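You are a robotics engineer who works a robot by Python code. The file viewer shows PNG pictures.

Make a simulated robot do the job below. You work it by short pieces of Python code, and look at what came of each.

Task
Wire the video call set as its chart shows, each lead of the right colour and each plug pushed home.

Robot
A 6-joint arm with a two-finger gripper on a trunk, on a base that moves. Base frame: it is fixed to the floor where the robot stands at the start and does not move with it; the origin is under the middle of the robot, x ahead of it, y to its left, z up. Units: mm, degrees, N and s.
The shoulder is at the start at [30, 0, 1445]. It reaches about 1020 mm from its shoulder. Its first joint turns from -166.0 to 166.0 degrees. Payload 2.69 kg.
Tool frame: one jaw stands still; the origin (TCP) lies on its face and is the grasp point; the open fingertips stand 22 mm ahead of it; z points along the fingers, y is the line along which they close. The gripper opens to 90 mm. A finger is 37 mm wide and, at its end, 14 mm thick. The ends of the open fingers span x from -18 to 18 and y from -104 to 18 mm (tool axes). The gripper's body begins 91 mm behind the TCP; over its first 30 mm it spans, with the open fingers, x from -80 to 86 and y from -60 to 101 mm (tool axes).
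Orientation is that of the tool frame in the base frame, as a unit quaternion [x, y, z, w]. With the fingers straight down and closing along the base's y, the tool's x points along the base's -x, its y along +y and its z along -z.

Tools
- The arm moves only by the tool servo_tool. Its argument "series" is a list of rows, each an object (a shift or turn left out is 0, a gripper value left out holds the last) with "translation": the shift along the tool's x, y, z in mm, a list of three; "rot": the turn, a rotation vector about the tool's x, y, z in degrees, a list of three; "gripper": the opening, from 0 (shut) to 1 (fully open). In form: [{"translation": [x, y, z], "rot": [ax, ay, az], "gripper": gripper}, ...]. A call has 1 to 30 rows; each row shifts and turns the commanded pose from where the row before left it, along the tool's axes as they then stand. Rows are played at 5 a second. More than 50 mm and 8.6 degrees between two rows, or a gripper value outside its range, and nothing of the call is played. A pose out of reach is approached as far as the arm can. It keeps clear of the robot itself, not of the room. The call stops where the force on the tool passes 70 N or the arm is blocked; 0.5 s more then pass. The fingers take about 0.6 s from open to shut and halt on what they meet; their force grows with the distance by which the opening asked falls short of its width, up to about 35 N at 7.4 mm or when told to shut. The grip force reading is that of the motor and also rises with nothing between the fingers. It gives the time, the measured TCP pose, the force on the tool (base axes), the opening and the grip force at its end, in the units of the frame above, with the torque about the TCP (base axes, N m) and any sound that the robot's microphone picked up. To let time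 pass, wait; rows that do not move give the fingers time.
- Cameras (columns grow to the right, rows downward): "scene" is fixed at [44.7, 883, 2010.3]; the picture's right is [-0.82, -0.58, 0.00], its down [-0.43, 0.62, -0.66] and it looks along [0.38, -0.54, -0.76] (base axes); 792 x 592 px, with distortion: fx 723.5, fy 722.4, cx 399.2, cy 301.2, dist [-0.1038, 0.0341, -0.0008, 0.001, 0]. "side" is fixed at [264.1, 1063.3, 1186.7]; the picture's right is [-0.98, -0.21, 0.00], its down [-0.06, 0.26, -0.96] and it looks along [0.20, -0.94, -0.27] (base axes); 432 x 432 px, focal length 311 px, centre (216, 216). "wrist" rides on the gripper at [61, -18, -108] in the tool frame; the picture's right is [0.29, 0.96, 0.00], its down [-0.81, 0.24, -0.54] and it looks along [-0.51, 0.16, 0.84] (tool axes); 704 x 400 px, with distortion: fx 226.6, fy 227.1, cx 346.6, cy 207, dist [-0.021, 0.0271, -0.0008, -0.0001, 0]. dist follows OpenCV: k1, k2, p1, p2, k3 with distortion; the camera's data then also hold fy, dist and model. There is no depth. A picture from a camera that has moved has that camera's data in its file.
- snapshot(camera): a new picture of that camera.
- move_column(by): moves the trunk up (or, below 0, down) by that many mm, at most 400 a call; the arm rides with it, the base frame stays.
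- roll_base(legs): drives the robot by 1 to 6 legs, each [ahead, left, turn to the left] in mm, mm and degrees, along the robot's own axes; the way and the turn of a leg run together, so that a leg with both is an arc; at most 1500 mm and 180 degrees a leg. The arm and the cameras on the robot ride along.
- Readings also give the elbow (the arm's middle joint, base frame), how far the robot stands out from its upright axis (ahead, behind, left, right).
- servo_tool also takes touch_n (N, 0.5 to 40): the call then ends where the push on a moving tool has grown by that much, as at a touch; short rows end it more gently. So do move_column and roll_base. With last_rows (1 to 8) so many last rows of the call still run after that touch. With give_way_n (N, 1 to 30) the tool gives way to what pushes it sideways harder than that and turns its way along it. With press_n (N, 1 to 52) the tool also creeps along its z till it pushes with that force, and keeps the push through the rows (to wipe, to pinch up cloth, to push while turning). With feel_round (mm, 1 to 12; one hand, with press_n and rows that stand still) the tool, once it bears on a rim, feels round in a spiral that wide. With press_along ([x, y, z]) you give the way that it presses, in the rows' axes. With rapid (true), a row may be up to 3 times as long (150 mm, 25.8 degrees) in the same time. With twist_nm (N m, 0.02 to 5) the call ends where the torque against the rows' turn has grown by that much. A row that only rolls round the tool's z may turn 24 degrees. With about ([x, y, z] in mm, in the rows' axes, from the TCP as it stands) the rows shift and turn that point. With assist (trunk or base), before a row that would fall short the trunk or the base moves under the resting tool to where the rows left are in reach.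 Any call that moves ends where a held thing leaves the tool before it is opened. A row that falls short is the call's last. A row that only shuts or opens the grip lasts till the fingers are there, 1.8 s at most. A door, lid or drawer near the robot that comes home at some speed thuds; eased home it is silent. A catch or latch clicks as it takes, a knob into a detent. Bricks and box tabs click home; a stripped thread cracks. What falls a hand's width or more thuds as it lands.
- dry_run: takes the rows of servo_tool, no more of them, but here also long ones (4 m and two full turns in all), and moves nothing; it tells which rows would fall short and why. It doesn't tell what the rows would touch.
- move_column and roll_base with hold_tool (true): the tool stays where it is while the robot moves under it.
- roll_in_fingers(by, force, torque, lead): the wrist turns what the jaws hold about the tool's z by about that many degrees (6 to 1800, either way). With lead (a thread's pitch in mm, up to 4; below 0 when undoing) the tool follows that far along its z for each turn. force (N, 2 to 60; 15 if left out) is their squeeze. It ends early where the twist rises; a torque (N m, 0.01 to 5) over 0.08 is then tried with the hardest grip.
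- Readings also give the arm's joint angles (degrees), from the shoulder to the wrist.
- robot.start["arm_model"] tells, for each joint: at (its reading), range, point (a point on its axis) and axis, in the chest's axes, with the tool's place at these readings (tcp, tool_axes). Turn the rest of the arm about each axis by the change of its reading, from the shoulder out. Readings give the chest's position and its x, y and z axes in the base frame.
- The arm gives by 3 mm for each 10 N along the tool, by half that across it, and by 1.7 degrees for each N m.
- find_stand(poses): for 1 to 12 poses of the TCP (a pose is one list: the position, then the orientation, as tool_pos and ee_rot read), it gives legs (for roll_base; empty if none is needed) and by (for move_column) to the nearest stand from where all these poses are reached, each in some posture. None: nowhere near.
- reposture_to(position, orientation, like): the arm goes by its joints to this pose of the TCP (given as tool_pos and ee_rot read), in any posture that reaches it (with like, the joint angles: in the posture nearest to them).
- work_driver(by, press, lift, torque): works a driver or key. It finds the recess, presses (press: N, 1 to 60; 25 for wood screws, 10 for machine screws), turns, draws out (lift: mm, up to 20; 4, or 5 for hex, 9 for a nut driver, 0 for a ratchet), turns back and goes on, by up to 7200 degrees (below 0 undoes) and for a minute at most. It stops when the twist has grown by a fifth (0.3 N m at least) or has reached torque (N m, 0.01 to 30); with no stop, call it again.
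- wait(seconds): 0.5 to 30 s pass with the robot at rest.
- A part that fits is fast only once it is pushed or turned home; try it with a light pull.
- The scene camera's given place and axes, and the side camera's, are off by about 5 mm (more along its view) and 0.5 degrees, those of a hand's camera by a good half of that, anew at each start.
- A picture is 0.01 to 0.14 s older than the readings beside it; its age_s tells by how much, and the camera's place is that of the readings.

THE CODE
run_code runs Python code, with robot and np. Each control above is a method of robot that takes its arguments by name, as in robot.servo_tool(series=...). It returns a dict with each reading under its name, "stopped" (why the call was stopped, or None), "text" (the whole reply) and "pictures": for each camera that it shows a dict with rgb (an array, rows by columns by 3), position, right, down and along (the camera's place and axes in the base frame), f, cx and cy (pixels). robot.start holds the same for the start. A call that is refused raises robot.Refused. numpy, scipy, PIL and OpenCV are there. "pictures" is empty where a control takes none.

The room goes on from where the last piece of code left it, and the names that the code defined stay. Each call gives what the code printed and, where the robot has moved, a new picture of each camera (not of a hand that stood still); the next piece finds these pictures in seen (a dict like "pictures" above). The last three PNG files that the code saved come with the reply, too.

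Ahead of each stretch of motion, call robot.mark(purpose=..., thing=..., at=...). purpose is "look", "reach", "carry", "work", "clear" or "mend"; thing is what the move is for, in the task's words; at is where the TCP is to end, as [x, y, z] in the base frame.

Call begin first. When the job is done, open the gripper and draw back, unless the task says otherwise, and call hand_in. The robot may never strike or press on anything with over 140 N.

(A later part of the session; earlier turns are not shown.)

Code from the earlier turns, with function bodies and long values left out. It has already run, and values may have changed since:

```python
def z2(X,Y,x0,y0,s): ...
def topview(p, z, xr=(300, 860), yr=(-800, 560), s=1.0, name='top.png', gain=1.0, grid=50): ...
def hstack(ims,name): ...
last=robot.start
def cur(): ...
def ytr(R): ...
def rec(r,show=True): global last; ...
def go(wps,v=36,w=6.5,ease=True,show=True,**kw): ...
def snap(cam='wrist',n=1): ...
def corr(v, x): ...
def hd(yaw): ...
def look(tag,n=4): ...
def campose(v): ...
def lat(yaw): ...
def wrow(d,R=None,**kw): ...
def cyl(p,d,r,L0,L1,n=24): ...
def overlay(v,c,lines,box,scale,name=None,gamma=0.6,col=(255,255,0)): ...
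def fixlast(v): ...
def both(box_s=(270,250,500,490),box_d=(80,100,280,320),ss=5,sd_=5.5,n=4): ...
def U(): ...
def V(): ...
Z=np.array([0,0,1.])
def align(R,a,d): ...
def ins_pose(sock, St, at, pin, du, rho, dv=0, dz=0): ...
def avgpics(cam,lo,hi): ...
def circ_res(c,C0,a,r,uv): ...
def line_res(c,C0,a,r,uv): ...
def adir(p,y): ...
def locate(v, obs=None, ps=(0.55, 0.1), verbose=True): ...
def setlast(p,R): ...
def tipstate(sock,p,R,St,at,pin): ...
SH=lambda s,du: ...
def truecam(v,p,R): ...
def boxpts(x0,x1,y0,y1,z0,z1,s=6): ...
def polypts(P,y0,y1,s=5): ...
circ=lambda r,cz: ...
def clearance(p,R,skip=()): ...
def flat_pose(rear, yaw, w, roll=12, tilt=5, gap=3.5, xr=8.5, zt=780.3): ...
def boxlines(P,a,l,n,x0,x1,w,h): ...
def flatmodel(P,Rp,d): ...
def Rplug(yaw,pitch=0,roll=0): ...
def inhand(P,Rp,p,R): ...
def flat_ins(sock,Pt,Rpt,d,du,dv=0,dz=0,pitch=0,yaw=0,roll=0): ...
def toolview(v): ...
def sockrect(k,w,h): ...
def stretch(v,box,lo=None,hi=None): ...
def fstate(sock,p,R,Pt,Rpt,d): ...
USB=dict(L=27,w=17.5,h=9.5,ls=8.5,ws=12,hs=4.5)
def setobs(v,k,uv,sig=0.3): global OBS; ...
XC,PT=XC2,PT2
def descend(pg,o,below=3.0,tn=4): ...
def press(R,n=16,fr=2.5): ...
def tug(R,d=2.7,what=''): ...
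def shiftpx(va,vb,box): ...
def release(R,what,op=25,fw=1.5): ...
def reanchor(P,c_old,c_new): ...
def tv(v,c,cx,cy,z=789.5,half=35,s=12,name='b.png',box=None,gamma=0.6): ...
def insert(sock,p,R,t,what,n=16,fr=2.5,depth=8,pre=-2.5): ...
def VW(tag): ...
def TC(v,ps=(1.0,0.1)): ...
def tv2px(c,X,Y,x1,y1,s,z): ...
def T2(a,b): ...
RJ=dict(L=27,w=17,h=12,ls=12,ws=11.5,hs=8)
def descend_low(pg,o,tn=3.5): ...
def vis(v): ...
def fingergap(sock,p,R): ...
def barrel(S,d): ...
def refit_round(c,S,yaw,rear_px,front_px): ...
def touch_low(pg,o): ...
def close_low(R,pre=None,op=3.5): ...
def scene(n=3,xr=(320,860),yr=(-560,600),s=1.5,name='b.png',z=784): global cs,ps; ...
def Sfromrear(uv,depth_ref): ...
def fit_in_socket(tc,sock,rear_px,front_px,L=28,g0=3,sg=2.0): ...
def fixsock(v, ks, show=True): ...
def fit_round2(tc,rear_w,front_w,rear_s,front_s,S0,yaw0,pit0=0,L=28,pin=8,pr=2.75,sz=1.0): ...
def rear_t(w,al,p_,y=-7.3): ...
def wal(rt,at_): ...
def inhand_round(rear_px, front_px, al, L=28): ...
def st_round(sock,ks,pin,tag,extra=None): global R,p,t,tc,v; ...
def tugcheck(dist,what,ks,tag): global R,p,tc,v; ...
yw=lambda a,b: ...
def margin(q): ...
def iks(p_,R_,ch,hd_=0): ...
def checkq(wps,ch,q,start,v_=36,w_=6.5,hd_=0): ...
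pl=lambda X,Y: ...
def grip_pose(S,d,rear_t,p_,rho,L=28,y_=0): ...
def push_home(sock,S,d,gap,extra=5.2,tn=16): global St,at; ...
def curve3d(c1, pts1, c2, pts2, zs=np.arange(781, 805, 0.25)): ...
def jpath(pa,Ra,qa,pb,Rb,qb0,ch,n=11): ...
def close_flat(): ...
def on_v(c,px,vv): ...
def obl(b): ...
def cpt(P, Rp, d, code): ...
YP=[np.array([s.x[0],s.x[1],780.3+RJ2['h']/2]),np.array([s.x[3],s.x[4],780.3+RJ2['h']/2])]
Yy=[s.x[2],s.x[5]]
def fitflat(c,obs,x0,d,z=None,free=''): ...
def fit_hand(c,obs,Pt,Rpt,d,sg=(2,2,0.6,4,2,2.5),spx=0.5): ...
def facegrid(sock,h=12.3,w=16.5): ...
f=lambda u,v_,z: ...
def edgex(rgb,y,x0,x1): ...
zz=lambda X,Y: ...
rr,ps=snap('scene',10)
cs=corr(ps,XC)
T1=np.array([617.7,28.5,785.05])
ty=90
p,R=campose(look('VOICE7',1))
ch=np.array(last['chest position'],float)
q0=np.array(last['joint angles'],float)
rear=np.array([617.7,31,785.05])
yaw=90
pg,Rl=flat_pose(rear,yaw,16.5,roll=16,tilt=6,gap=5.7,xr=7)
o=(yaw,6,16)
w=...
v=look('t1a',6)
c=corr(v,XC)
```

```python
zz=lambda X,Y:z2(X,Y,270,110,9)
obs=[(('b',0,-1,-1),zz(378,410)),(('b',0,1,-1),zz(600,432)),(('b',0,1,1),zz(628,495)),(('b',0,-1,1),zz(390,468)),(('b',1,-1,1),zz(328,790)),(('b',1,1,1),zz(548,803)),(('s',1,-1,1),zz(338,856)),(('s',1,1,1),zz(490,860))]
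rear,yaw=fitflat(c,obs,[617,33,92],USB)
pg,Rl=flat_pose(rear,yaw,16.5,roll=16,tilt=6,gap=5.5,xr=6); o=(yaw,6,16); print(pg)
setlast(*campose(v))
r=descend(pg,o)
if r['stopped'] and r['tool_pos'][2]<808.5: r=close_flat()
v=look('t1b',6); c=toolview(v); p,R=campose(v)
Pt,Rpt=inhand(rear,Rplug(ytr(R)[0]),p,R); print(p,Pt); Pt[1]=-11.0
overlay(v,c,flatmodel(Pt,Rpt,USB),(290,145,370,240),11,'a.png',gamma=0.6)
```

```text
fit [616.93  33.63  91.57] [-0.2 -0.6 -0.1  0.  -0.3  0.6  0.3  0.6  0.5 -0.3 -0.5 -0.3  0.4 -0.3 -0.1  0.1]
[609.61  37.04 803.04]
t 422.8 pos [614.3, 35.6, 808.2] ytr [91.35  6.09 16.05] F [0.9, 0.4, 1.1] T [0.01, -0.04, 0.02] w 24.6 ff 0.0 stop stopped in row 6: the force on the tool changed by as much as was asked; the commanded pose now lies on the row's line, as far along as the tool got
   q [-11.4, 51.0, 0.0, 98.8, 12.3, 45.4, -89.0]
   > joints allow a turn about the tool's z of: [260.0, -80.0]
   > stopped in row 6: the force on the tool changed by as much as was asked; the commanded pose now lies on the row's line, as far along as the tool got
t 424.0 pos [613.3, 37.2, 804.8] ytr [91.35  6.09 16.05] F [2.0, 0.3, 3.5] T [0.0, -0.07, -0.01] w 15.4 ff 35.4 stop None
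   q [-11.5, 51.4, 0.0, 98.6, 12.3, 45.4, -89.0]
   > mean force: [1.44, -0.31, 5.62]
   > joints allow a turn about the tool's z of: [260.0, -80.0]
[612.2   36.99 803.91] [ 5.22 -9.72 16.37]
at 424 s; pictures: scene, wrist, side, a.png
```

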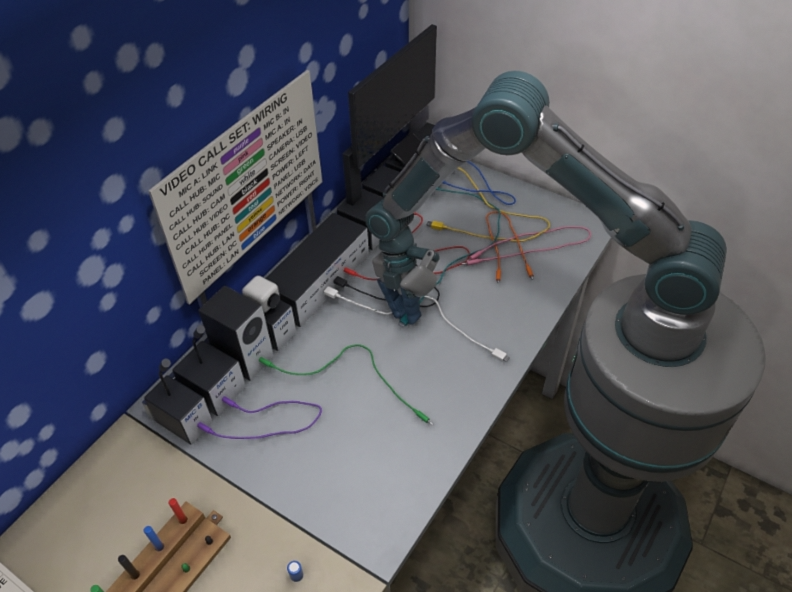

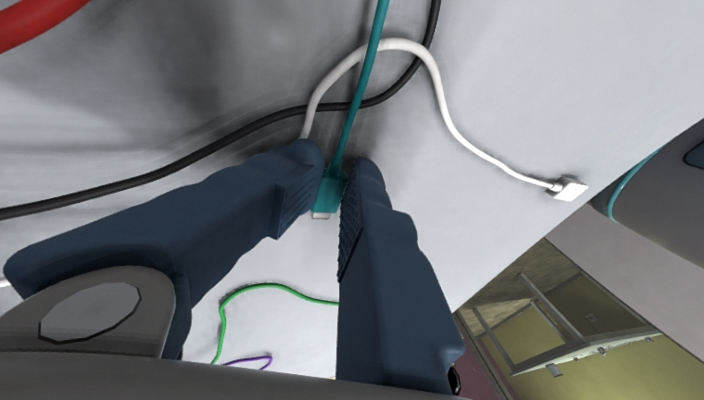

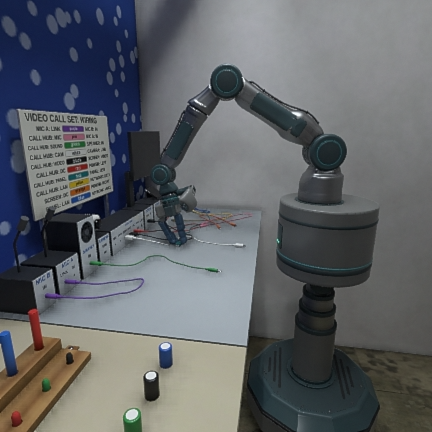

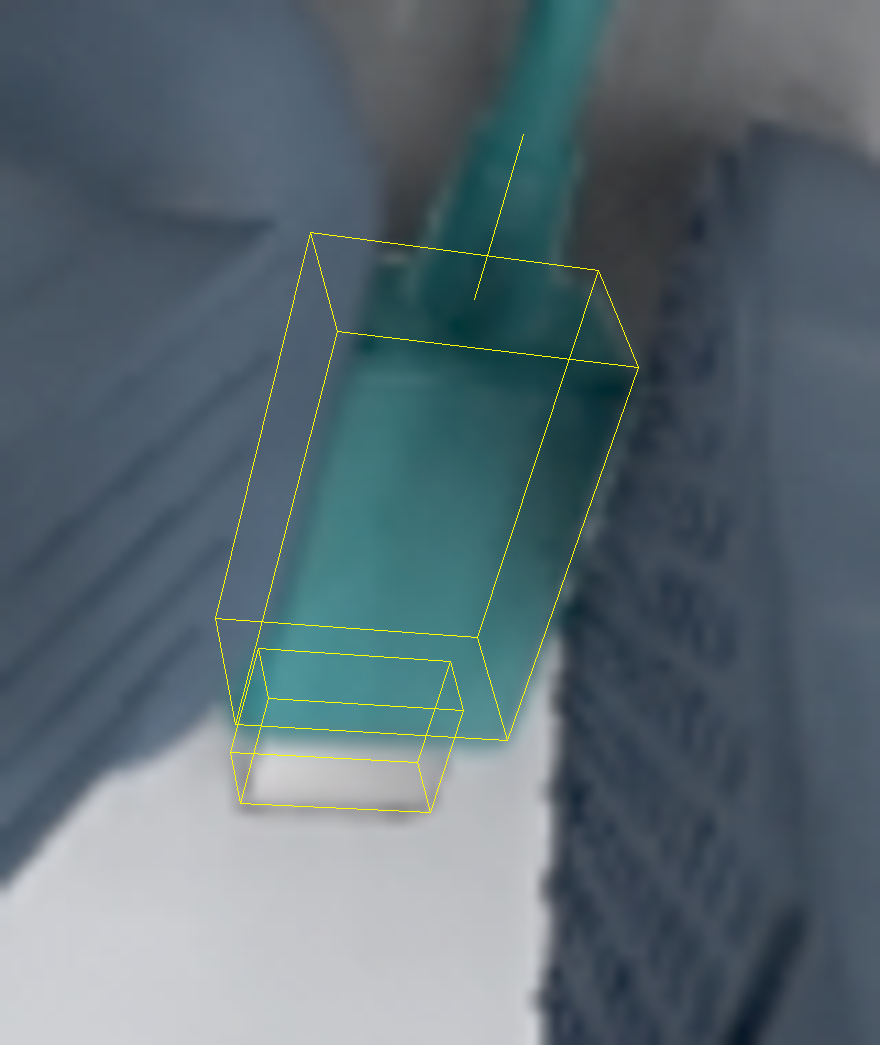

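```python
Pt=Pt+np.array([-0.9,0.1,0])
setlast(p,R); ch=np.array(last['chest position'],float); q0=np.array(last['joint angles'],float)
pi_,oi=flat_ins('hPAN',Pt,Rpt,USB,-10,pitch=-1.5); print(pi_,oi)
w3=[(p+[0,-3,24],(88,6,16)),([660,5,852],(50,6,16)),([720,-12,845],(12,7,16)),(pi_-[14,0,-1],oi),(pi_,oi)]
q=checkq(w3,ch,q0,(p,R),v_=26,w_=7.5)
robot.mark(purpose='carry',thing='teal lead, second plug to CALL HUB: PANEL',at=pi_.tolist())
r=go(w3,v=26,w=7.5)
v=look('hPAN1',8); print(vis(v))
p,R,tc=fixsock(v,['hPAN','hSND','hMIC'])
t,e=fstate('hPAN',p,R,Pt,Rpt,USB); print(t,e,p-cur()[0])
vs_=stretch(v,(295,205,335,245))
hstack([overlay(v,tc,flatmodel(p+R@Pt,R@Rpt,USB)+sockrect('hPAN',13,5.5),(290,155,360,250),11,gamma=0.6),overlay(vs_,tc,[],(290,155,360,250),11,gamma=1)],'a.png')
scene(3,xr=(380,860),yr=(-540,260),s=2)
```

```text
[760.96  -9.7  832.8 ] [ 2.89  7.59 16.13]
0 [612.  36. 815.  90.   6.  16.] [-12.  50.   0.  99.  13.  46. -88.] 0.0 (np.float64(44.6), 'finger', 'table')
1 [613.  31. 833.  85.   6.  16.] [-11.  48.   0. 100.  14.  47. -84.] 0.0 (np.float64(62.4), 'finger', 'table')
2 [620.  26. 841.  78.   6.  16.] [ -9.  47.   0. 100.  16.  47. -80.] 0.0 (np.float64(69.9), 'finger', 'table')
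3 [629.  20. 846.  72.   6.  16.] [ -8.  47.   0. 100.  17.  46. -76.] 0.0 (np.float64(74.8), 'finger', 'table')
4 [638.  15. 849.  65.   6.  16.] [ -7.  47.   0.  99.  19.  46. -72.] 0.0 (np.float64(78.1), 'finger', 'table')
5 [648.  10. 851.  58.   6.  16.] [ -6.  47.   0.  99.  21.  45. -67.] 0.0 (np.float64(80.2), 'finger', 'table')
6 [658.   6. 852.  51.   6.  16.] [ -5.  47.   0.  98.  22.  45. -63.] 0.0 (np.float64(81.1), 'finger', 'table')
7 [667.   2. 852.  45.   6.  16.] [ -4.  47.   0.  98.  24.  43. -58.] 0.0 (np.float64(77.1), 'finger', 'boxes')
8 [676.  -2. 851.  38.   6.  16.] [ -3.  47.   0.  98.  25.  42. -54.] 0.0 (np.float64(73.9), 'finger', 'boxes')
9 [686.  -6. 850.  31.   6.  16.] [ -3.  47.   0.  98.  27.  40. -49.] 0.0 (np.float64(71.0), 'finger', 'boxes')
10 [696.  -9. 849.  25.   7.  16.] [ -2.  48.   0.  97.  29.  38. -44.] 0.0 (np.float64(67.8), 'finger', 'boxes')
11 [708. -11. 847.  18.   7.  16.] [ -2.  48.   0.  97.  30.  36. -39.] 0.0 (np.float64(63.4), 'finger', 'boxes')
12 [722. -12. 845.  11.   7.  16.] [ -2.  49.   0.  96.  31.  35. -33.] 0.0 (np.float64(57.6), 'finger', 'boxes')
13 [737. -10. 837.   5.   7.  16.] [ -2.  50.   0.  94.  32.  32. -28.] 0.0 (np.float64(50.2), 'finger', 'boxes')
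14 [754. -10. 833.   3.   8.  16.] [ -2.  52.   0.  91.  31.  33. -25.] 0.0 (np.float64(35.5), 'finger', 'boxes')
15 [761. -10. 833.   3.   8.  16.] [ -2.  53.   0.  90.  30.  34. -24.] 0.0 (np.float64(28.5), 'finger', 'boxes')
t 427.7 pos [760.8, -9.4, 830.7] ytr [ 3.05  7.61 16.05] F [-0.1, -0.3, 0.3] T [0.0, -0.03, -0.02] w 15.4 ff 34.7 stop None
   q [-2.2, 52.3, 0.0, 90.1, 30.2, 33.4, -24.7]
   > joints allow a turn about the tool's z of: [190.0, -140.0]
   rows 16 err [-0.16  0.3  -2.1 ] [ 0.16  0.02 -0.08]
{'micB': [661, 241], 'link': [634, 239], 'micA': [618, 239], 'spk': [583, 237], 'cam': [539, 236], 'hMIC': [496, 235], 'hSND': [469, 234], 'hCAM': [439, 233], 'hVID': [404, 232], 'hDC': [364, 231], 'hPAN': [316, 229], 'hLAN': [261, 228], 'sVID': [130, 224], 'sDC': [14, 221]}
locate d [-0.43  0.5   0.23  0.02  0.    0.01] res [ 0.  -0.1  0.2  0.2 -0.1 -0.1] p [759.93  -8.9  830.91] [ 3.01  7.71 16.01]
[('hPAN', [-0.0, 0.0]), ('hSND', [-0.0, -0.0]), ('hMIC', [0.0, 0.0])]
[-10.95   0.86  -1.81] [ 0.1  -1.61 -0.12] [-0.87  0.5   0.21]
at 428 s; pictures: scene, wrist, side, a.png, b.png
```

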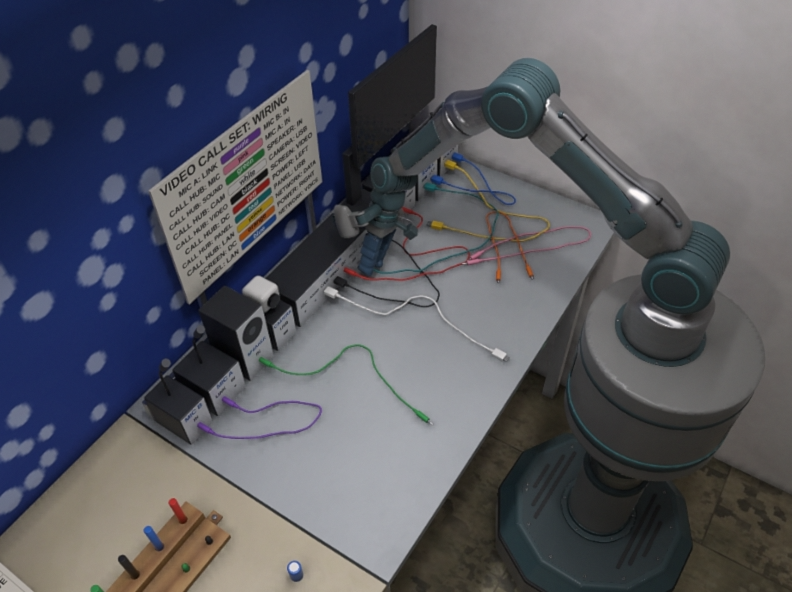

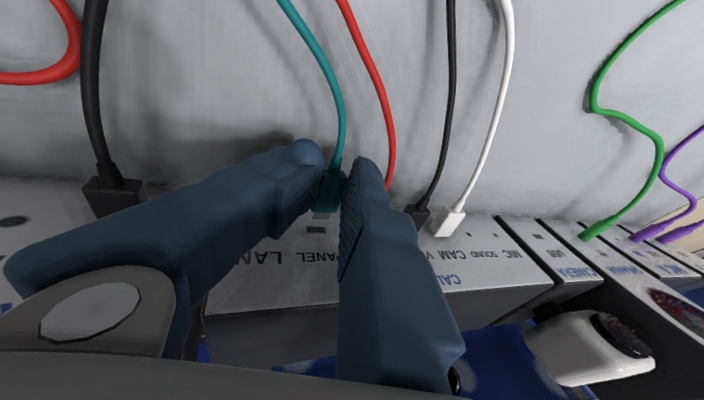

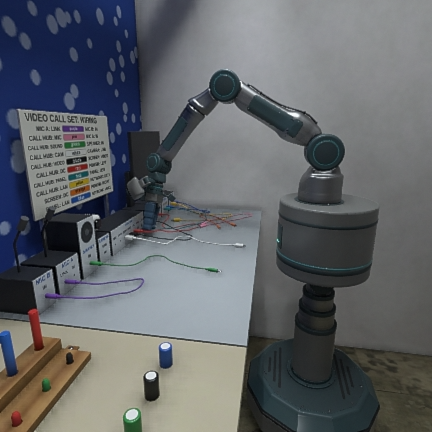

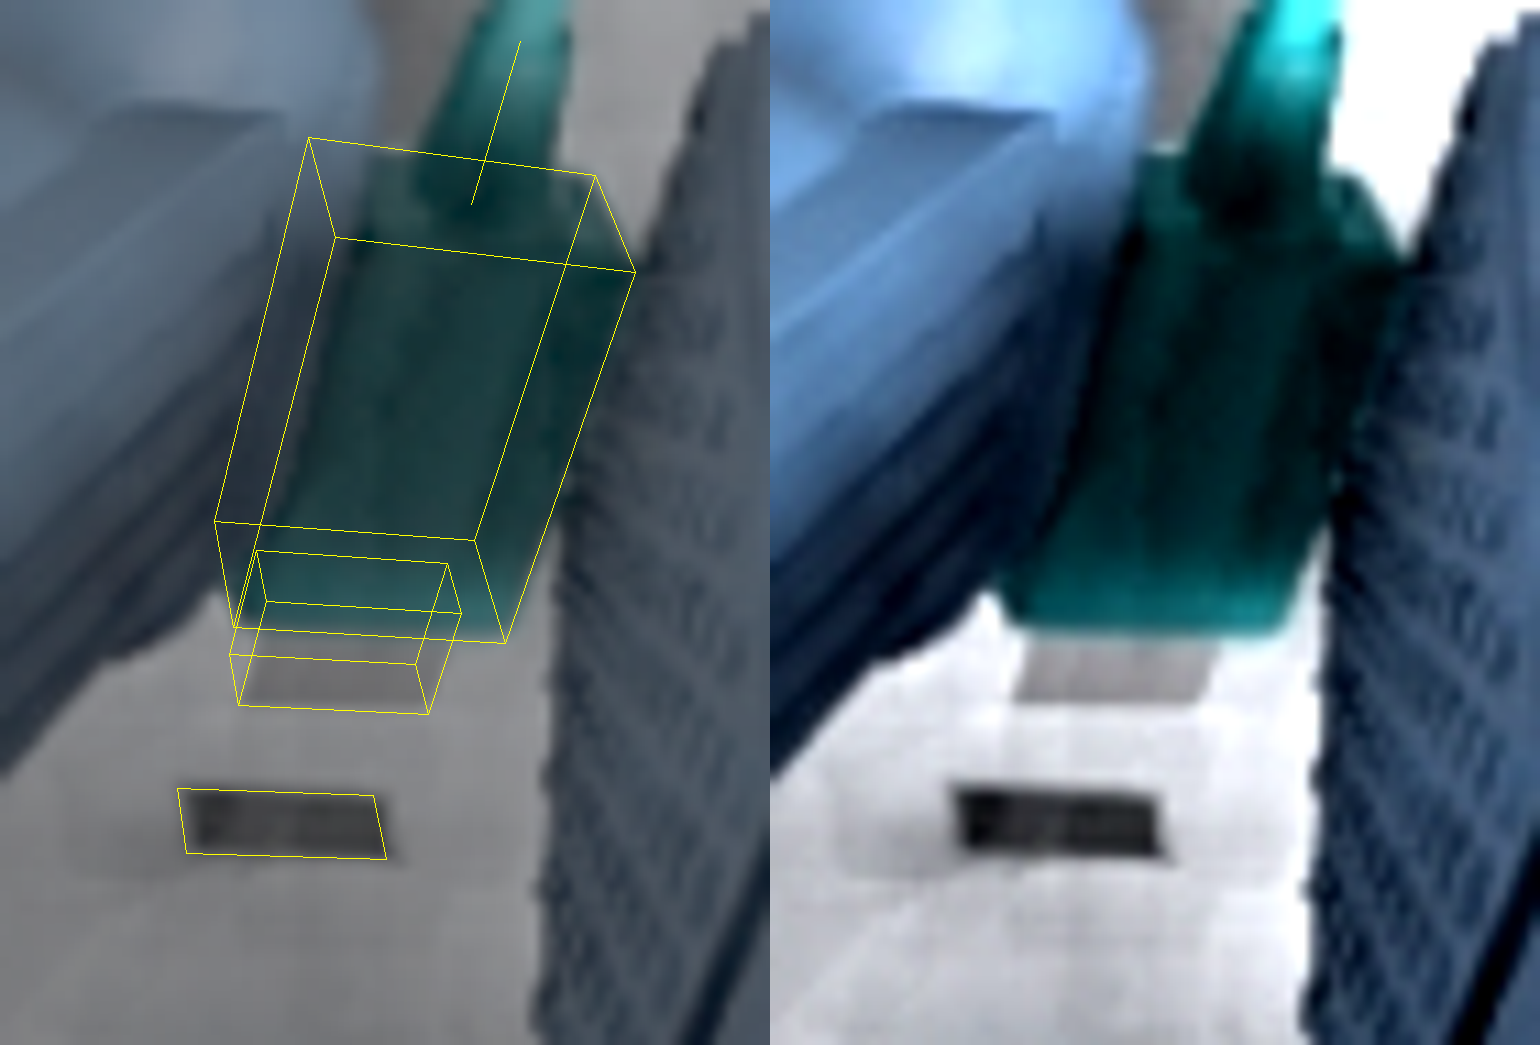

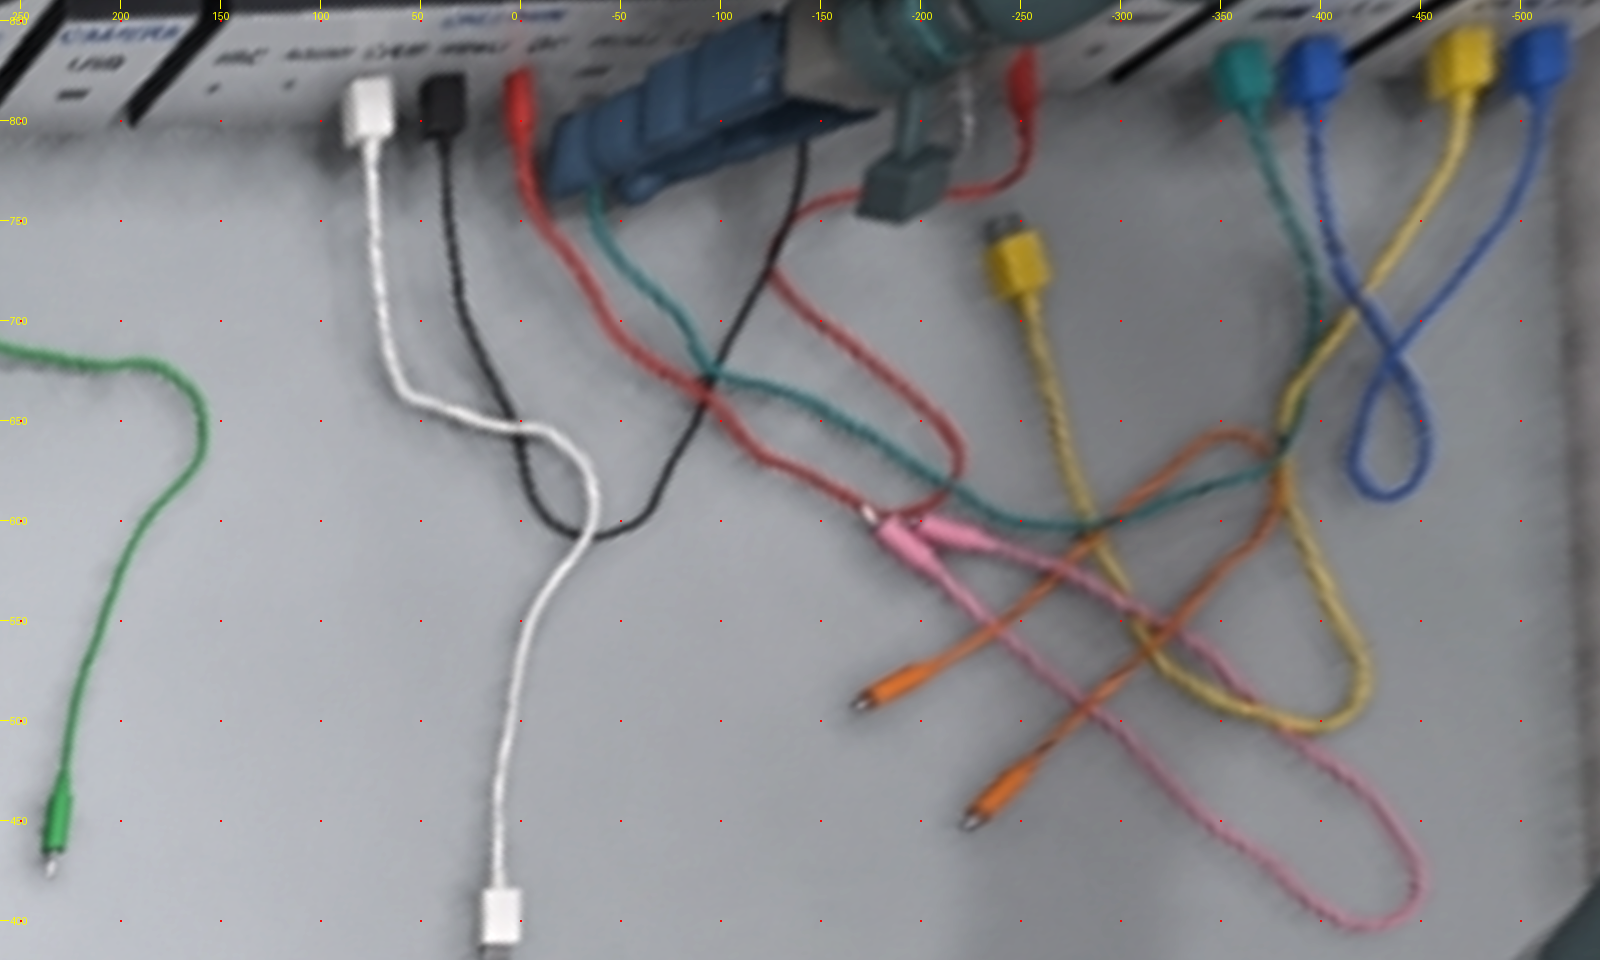

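```python
t=t+[0,-0.2,-0.2]
r=insert('hPAN',p,R,t,'teal plug into CALL HUB: PANEL')
v=look('hPAN2',6); p,R,tc=fixsock(v,['hSND','hMIC','cam']); t,e=fstate('hPAN',p,R,Pt,Rpt,USB); print(t,e)
box=(295,190,350,240); overlay(stretch(v,box),tc,facegrid('hPAN',9.5),box,16,'a.png',gamma=0.8)
```

```text
t 428.4 pos [768.5, -9.8, 832.4] ytr [ 3.16  7.63 16.04] F [1.1, -0.2, 0.4] T [-0.01, -0.04, 0.01] w 15.4 ff 34.5 stop None
   q [-2.1, 52.9, 0.0, 88.2, 29.3, 34.5, -23.7]
   > joints allow a turn about the tool's z of: [190.0, -150.0]
t 432.1 pos [780.0, -8.8, 834.1] ytr [ 2.63  5.15 17.04] F [-2.7, 0.9, 2.0] T [0.0, -0.02, -0.01] w 15.4 ff 34.6 stop stopped in row 10: it sank and bears again, or is held from two sides; the commanded pose is now the measured one
   q [-1.8, 55.1, 0.0, 82.9, 27.2, 39.9, -20.9]
   > mean force: [-7.07, 0.33, 1.73]
   > joints allow a turn about the tool's z of: [190.0, -150.0]
   > the tool went since the first touch: [7.5, 0.4, 1.3]
   > heard: snap
   > stopped in row 10: it sank and bears again, or is held from two sides; the commanded pose is now the measured one
locate d [ 0.84  0.49  0.27  0.01 -0.02 -0.07] res [ 1.5 -0.8 -1.6  1.2] p [780.25  -9.1  834.19] [ 2.54  5.15 17.08]
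[('hSND', [-0.4, 0.2]), ('hMIC', [0.5, -0.3]), ('cam', [9.0, -4.5])]
[ 8.56  0.29 -0.05] [0.35 0.84 0.94]
at 432 s; pictures: scene, wrist, side, a.png
```

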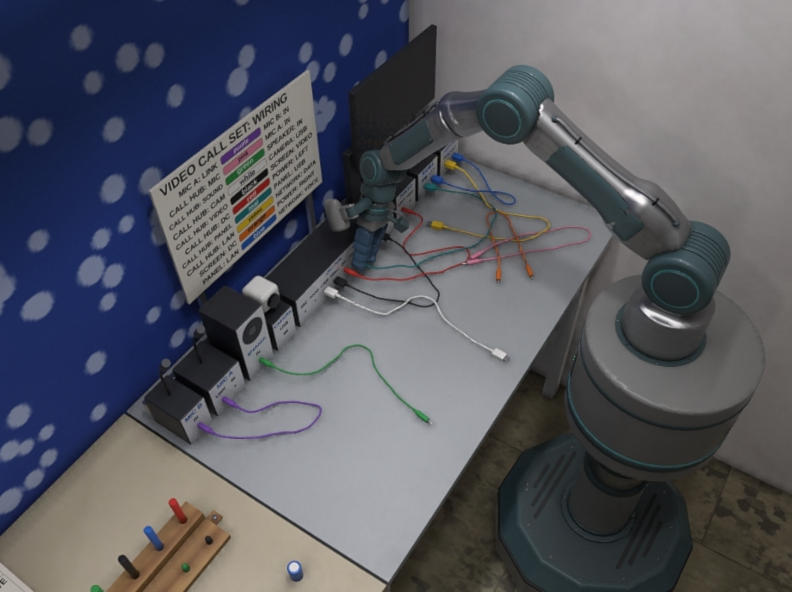

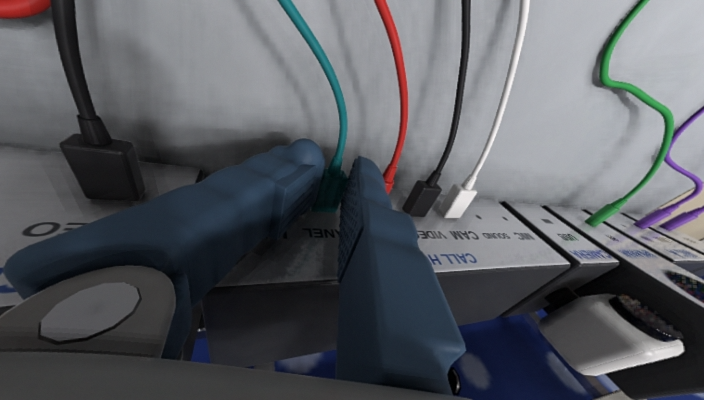

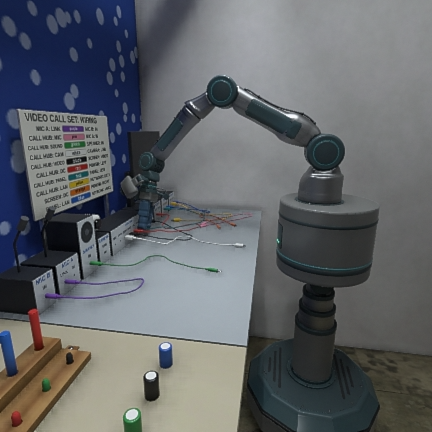

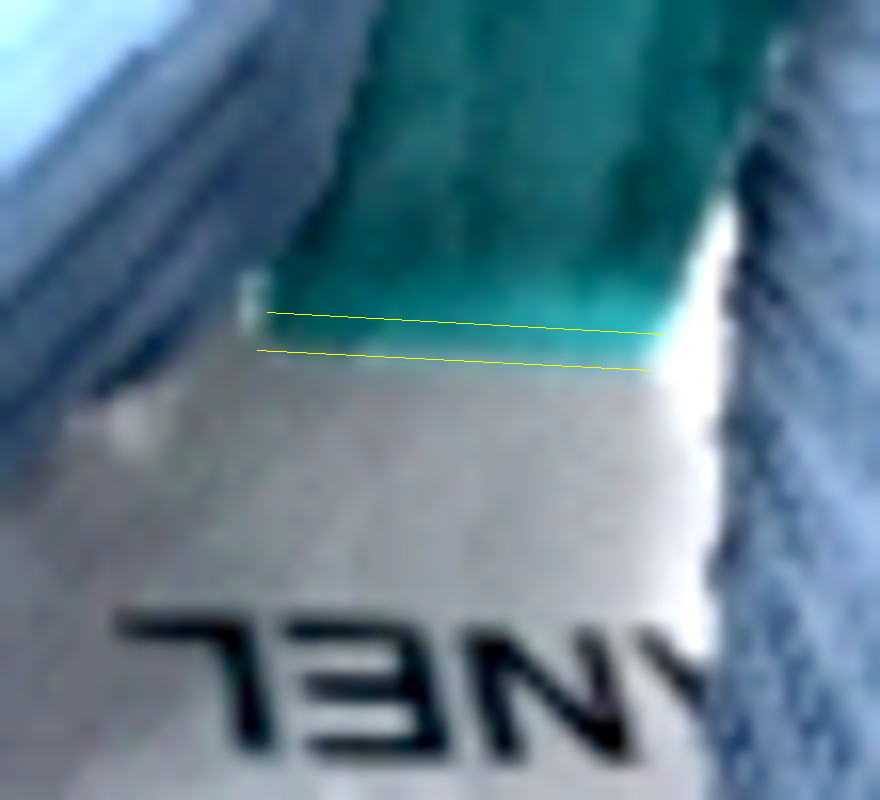

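```python
setlast(p,R); tugcheck(2.1,'teal plug in CALL HUB: PANEL',['hSND','hMIC'],'hPAN3')
box=(295,190,350,240); a=overlay(stretch(v,box),tc,facegrid('hPAN',9.5),box,16,gamma=0.8)
ok=last['mean force'][0]>1.5
if ok:
    r=release(R,'teal plug in CALL HUB: PANEL',op=25,fw=1.2)
    p,R=campose(look('hPAN4',1)); setlast(p,R)
    rear=YP[1].copy(); yaw=Yy[1]
    pg,Rl=flat_pose(rear,yaw,16.5,roll=12,tilt=6,gap=5.5,xr=7); o=(yaw,6,12); print(pg)
    robot.mark(purpose='reach',thing='yellow lead, second plug',at=pg.tolist())
    w=[(p+[-10,-3,24],(3,6,16)),([740,-90,872],(6,6,15)),(pg+[3,30,48],(15,6,12)),(pg+[0,0,17],o)]
    r=go(w,v=36)
    v=look('y2a',6); c=corr(v,XC); print(vis(v))
    hstack([a,overlay(v,c,flatmodel(rear,Rplug(yaw),RJ),(270,110,390,230),9)],'a.png'); print(campose(v)[0],cur()[0])
```

```text
t 433.2 pos [779.9, -8.7, 834.1] ytr [ 2.66  5.38 16.92] F [3.1, 1.4, -0.4] T [0.04, -0.07, 0.05] w 15.4 ff 35.1 stop None
   q [-1.8, 54.9, 0.0, 83.3, 27.4, 39.5, -21.1]
   > mean force: [2.68, 1.01, 0.49]
   > joints allow a turn about the tool's z of: [190.0, -150.0]
hand moved by -0.11 force [2.68, 1.01, 0.49]
t 433.9 pos [779.7, -8.5, 835.0] ytr [ 2.66  5.38 16.92] F [-0.8, 1.2, 1.2] T [0.0, -0.01, 0.01] w 25.2 ff 0.0 stop None
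   q [-1.9, 55.0, 0.0, 83.3, 27.4, 39.5, -21.0]
   > joints allow a turn about the tool's z of: [190.0, -150.0]
[ 712.88 -240.67  803.44]
t 436.9 pos [713.0, -241.1, 818.2] ytr [17.04  5.76 11.93] F [0.3, -0.2, -0.1] T [0.02, 0.01, 0.02] w 25.2 ff 0.0 stop None
   q [18.5, 53.6, 0.0, 88.7, 19.9, 41.5, -50.4]
   > joints allow a turn about the tool's z of: [220.0, -120.0]
   rows 10 err [ 0.12 -0.43 -2.24] [-0.19 -0.24 -0.07]
{'micB': [610, 336], 'link': [597, 334], 'micA': [590, 332], 'spk': [572, 329], 'cam': [551, 326], 'hMIC': [531, 323], 'hSND': [519, 321], 'hCAM': [506, 319], 'hVID': [491, 317], 'hDC': [476, 315], 'hPAN': [458, 312], 'hLAN': [438, 310], 'sVID': [396, 304], 'sDC': [367, 300], 'pL': [300, 291], 'pR': [253, 284], 'pUSB': [133, 269], 'pLAN': [29, 259]}
[ 714.03 -240.49  817.83] [ 713.  -241.1  818.2]
at 437 s; pictures: scene, wrist, side, a.png
```

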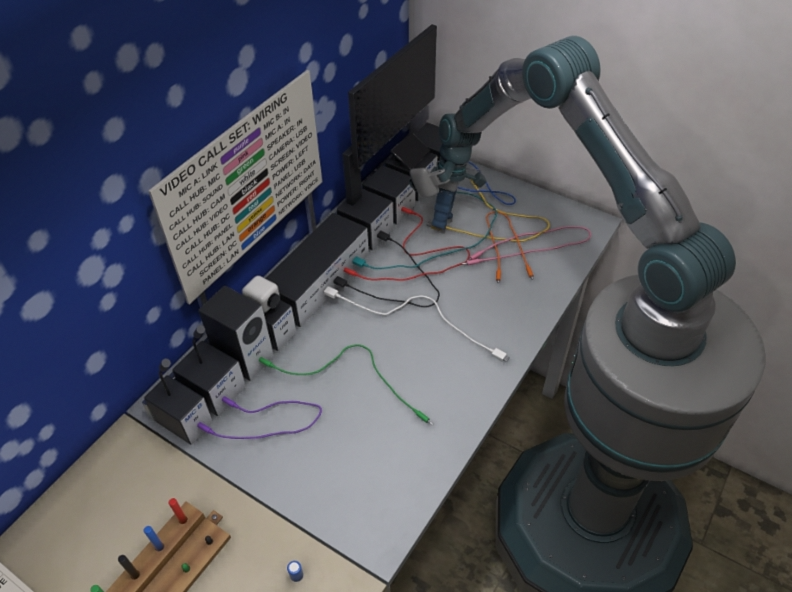

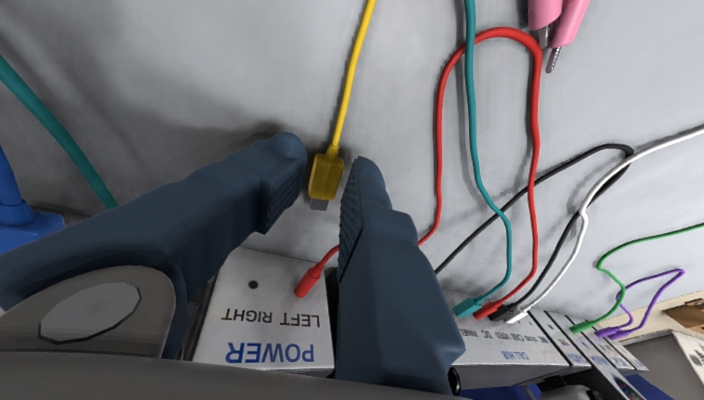

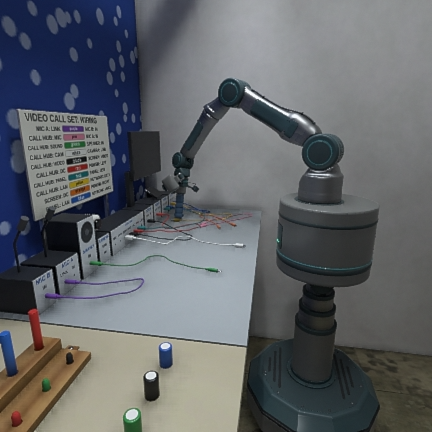

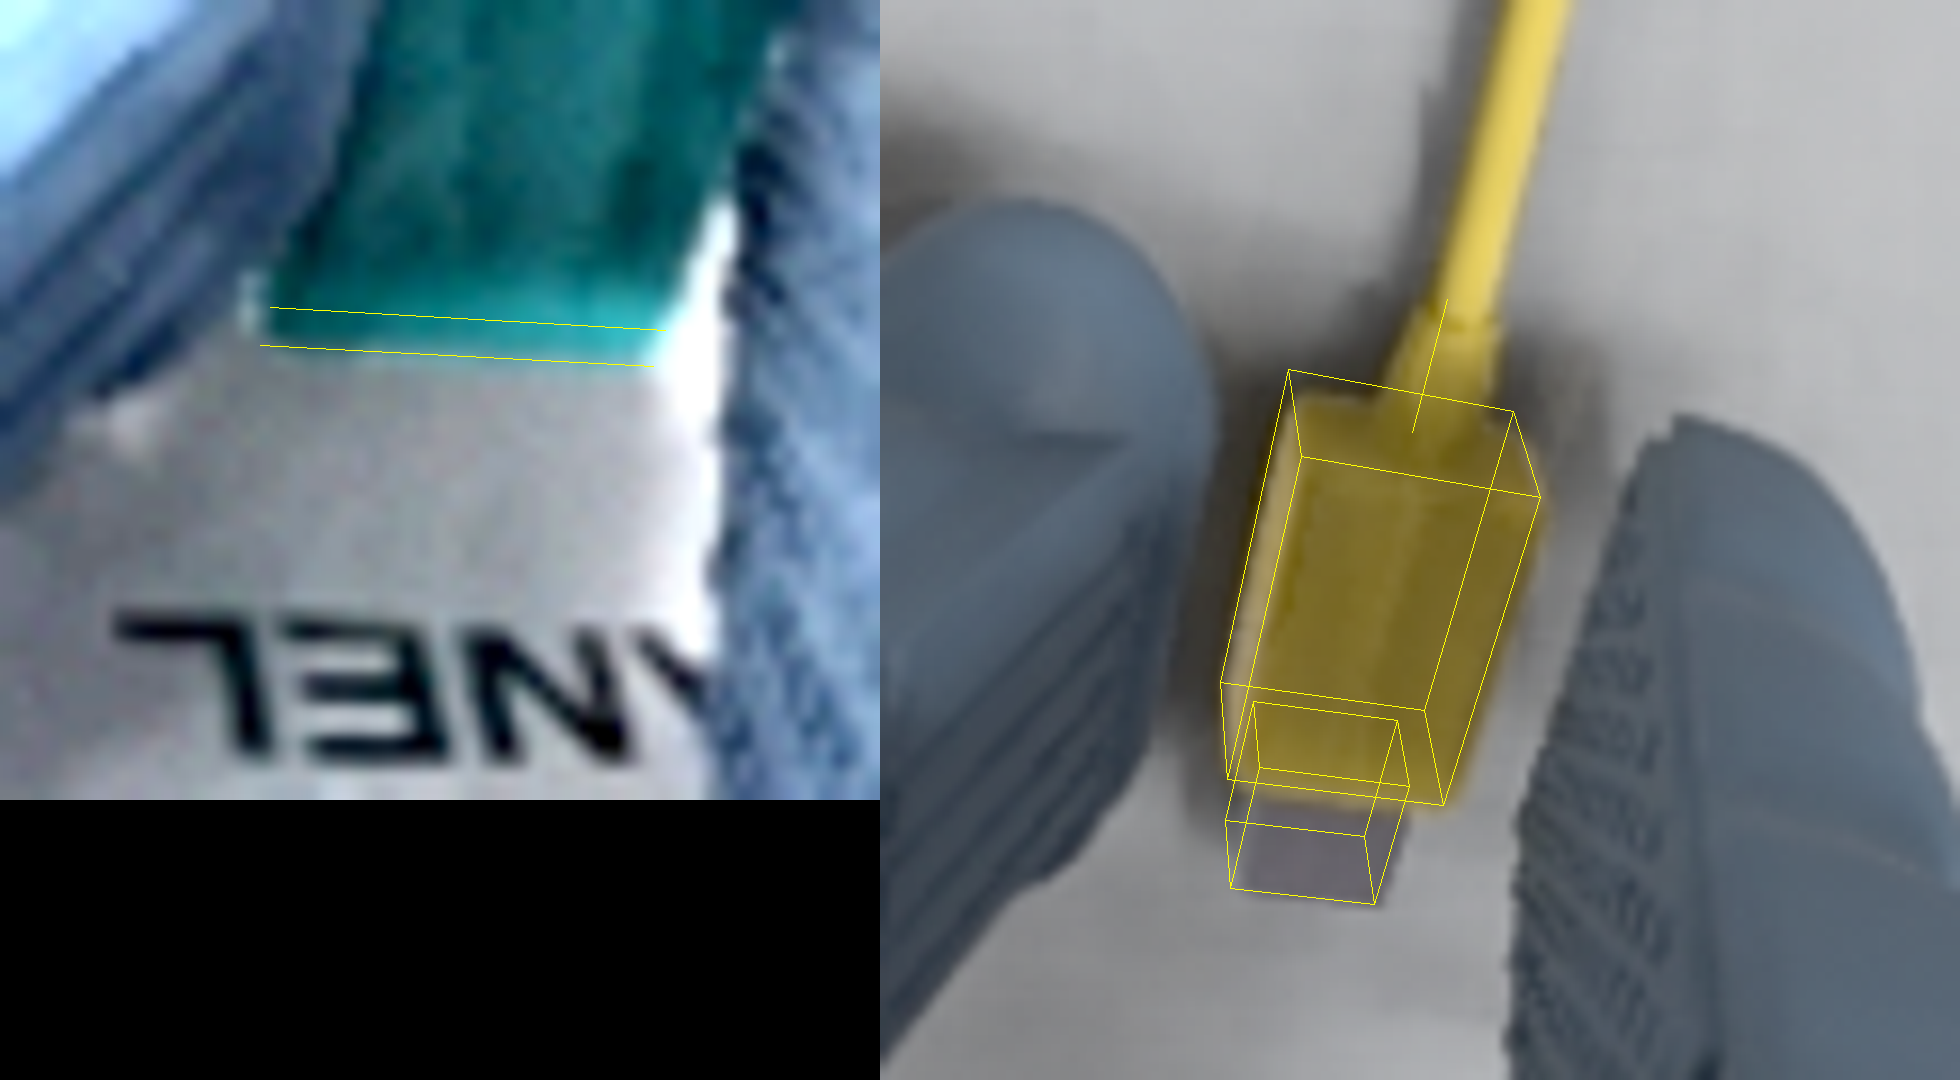

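```python
rear=rear+0.7*lat(yaw)+1.0*hd(yaw)
pg,Rl=flat_pose(rear,yaw,16.5,roll=12,tilt=6,gap=5.2,xr=7); o=(yaw,6,12)
setlast(*campose(v))
r=descend(pg,o)
if r['stopped'] and r['tool_pos'][2]<807:
    R=cur()[1]; r=rec(robot.servo_tool(series=[wrow([0,0,-1.0],R,gripper=20.5/90),wrow([0,0,-1.2],R),{}, {'gripper':0}]))
v=look('y2b',6); c=toolview(v); p,R=campose(v)
Pt,Rpt=inhand(rear,Rplug(ytr(R)[0]),p,R); print(p,Pt); Pt[1]=-10.4
overlay(v,c,flatmodel(Pt,Rpt,RJ),(290,145,370,240),11,'a.png',gamma=0.6)
```

```text
t 438.7 pos [712.5, -240.3, 804.8] ytr [17.58  6.21 12.19] F [0.5, 0.3, 3.0] T [-0.06, -0.03, 0.0] w 25.2 ff 0.0 stop None
   q [18.6, 55.0, 0.0, 88.6, 21.0, 40.3, -52.2]
   > joints allow a turn about the tool's z of: [220.0, -120.0]
[ 713.2  -240.31  804.09] [  5.68 -11.89  14.98]
at 439 s; pictures: scene, wrist, side, a.png
```

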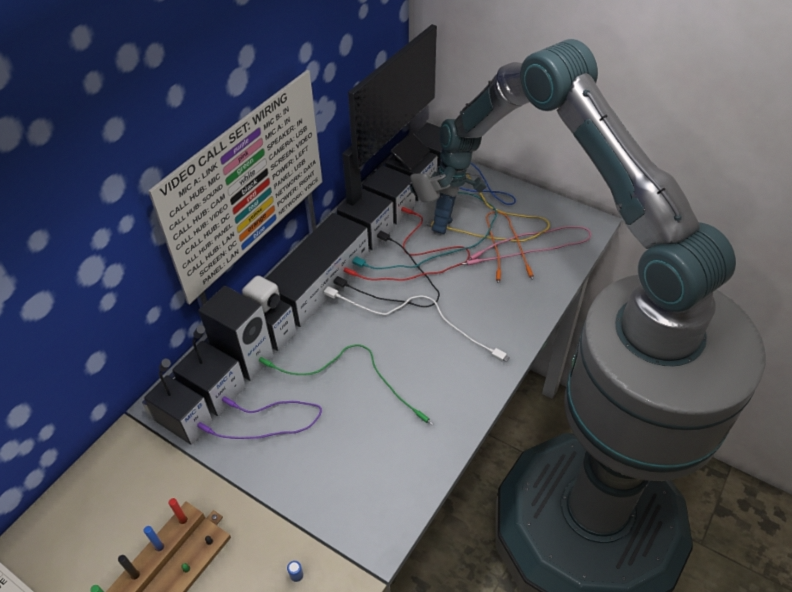

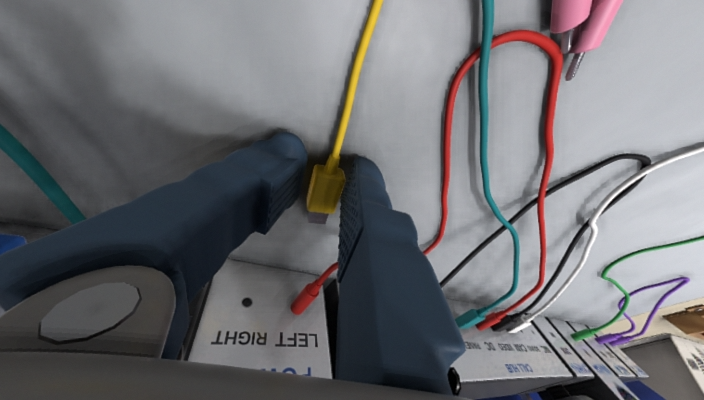

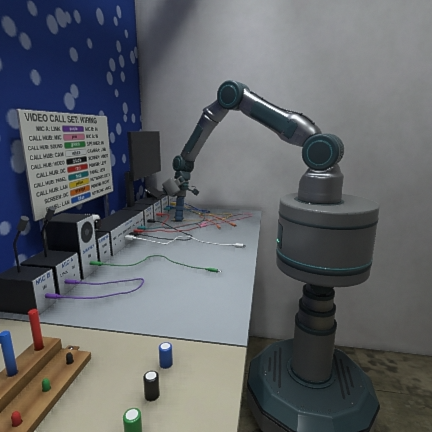

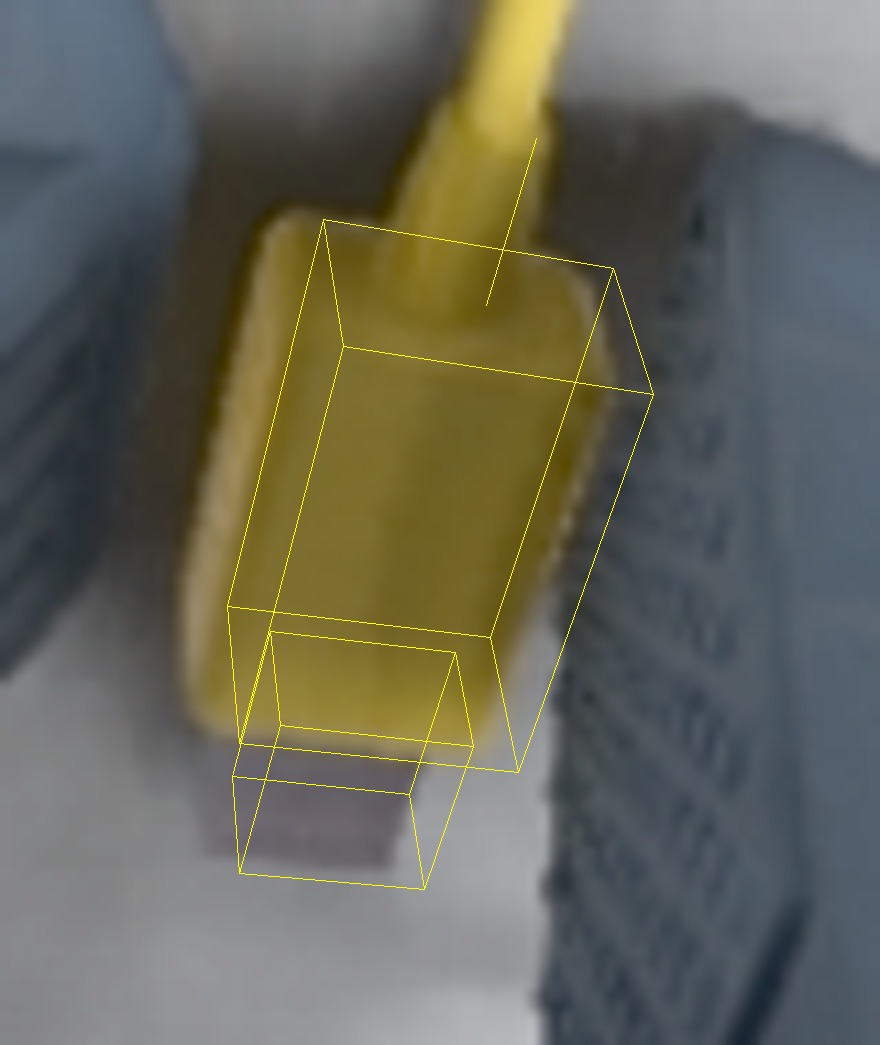

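```python
R=cur()[1]; r=rec(robot.servo_tool(series=[wrow([0,0,-0.5],R,gripper=20.5/90),wrow([0,0,-0.7],R),{}, {'gripper':0}]))
v=look('y2c',6); c=toolview(v); p,R=campose(v)
Pt,Rpt=inhand(rear,Rplug(ytr(R)[0]),p,R); print(p,Pt); Pt[1]=-10.4; Pt[0]+=0.6
a=overlay(v,c,flatmodel(Pt,Rpt,RJ),(290,145,370,240),11,'a.png',gamma=0.6)
if 14.5<r['width']<18:
    setlast(p,R)
    pi_,oi=flat_ins('hLAN',Pt,Rpt,RJ,-10,pitch=-1.5); print(pi_,oi)
    robot.mark(purpose='carry',thing='yellow lead, second plug to CALL HUB: LAN',at=pi_.tolist())
    r=go([(p+[-3,3,24],(17,6,12)),([712,-190,850],(16,7,12)),([720,-115,852],(12,7,12))],v=22)
    scene(3,xr=(380,860),yr=(-540,260),s=2)
```

```text
t 440.4 pos [712.3, -239.4, 803.0] ytr [17.68  6.18 11.96] F [-2.1, -2.0, 5.6] T [-0.05, 0.16, 0.05] w 16.5 ff 35.4 stop None
   q [18.6, 55.1, 0.0, 88.8, 21.1, 40.0, -52.3]
   > mean force: [-2.77, -1.51, 4.74]
   > joints allow a turn about the tool's z of: [220.0, -120.0]
[ 711.85 -239.61  802.37] [  4.46 -12.54  13.22]
[760.09 -44.92 829.19] [ 2.77  7.72 12.03]
t 443.0 pos [721.1, -114.9, 850.5] ytr [11.95  6.95 12.11] F [0.3, -0.4, 0.8] T [-0.03, 0.0, -0.01] w 16.5 ff 35.5 stop None
   q [6.8, 47.4, 0.0, 96.1, 23.8, 35.9, -37.5]
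   > joints allow a turn about the tool's z of: [210.0, -130.0]
   rows 10 err [ 1.1  0.1 -1.5] [-0.05 -0.05  0.11]
at 443 s; pictures: scene, wrist, side, a.png, b.png
```

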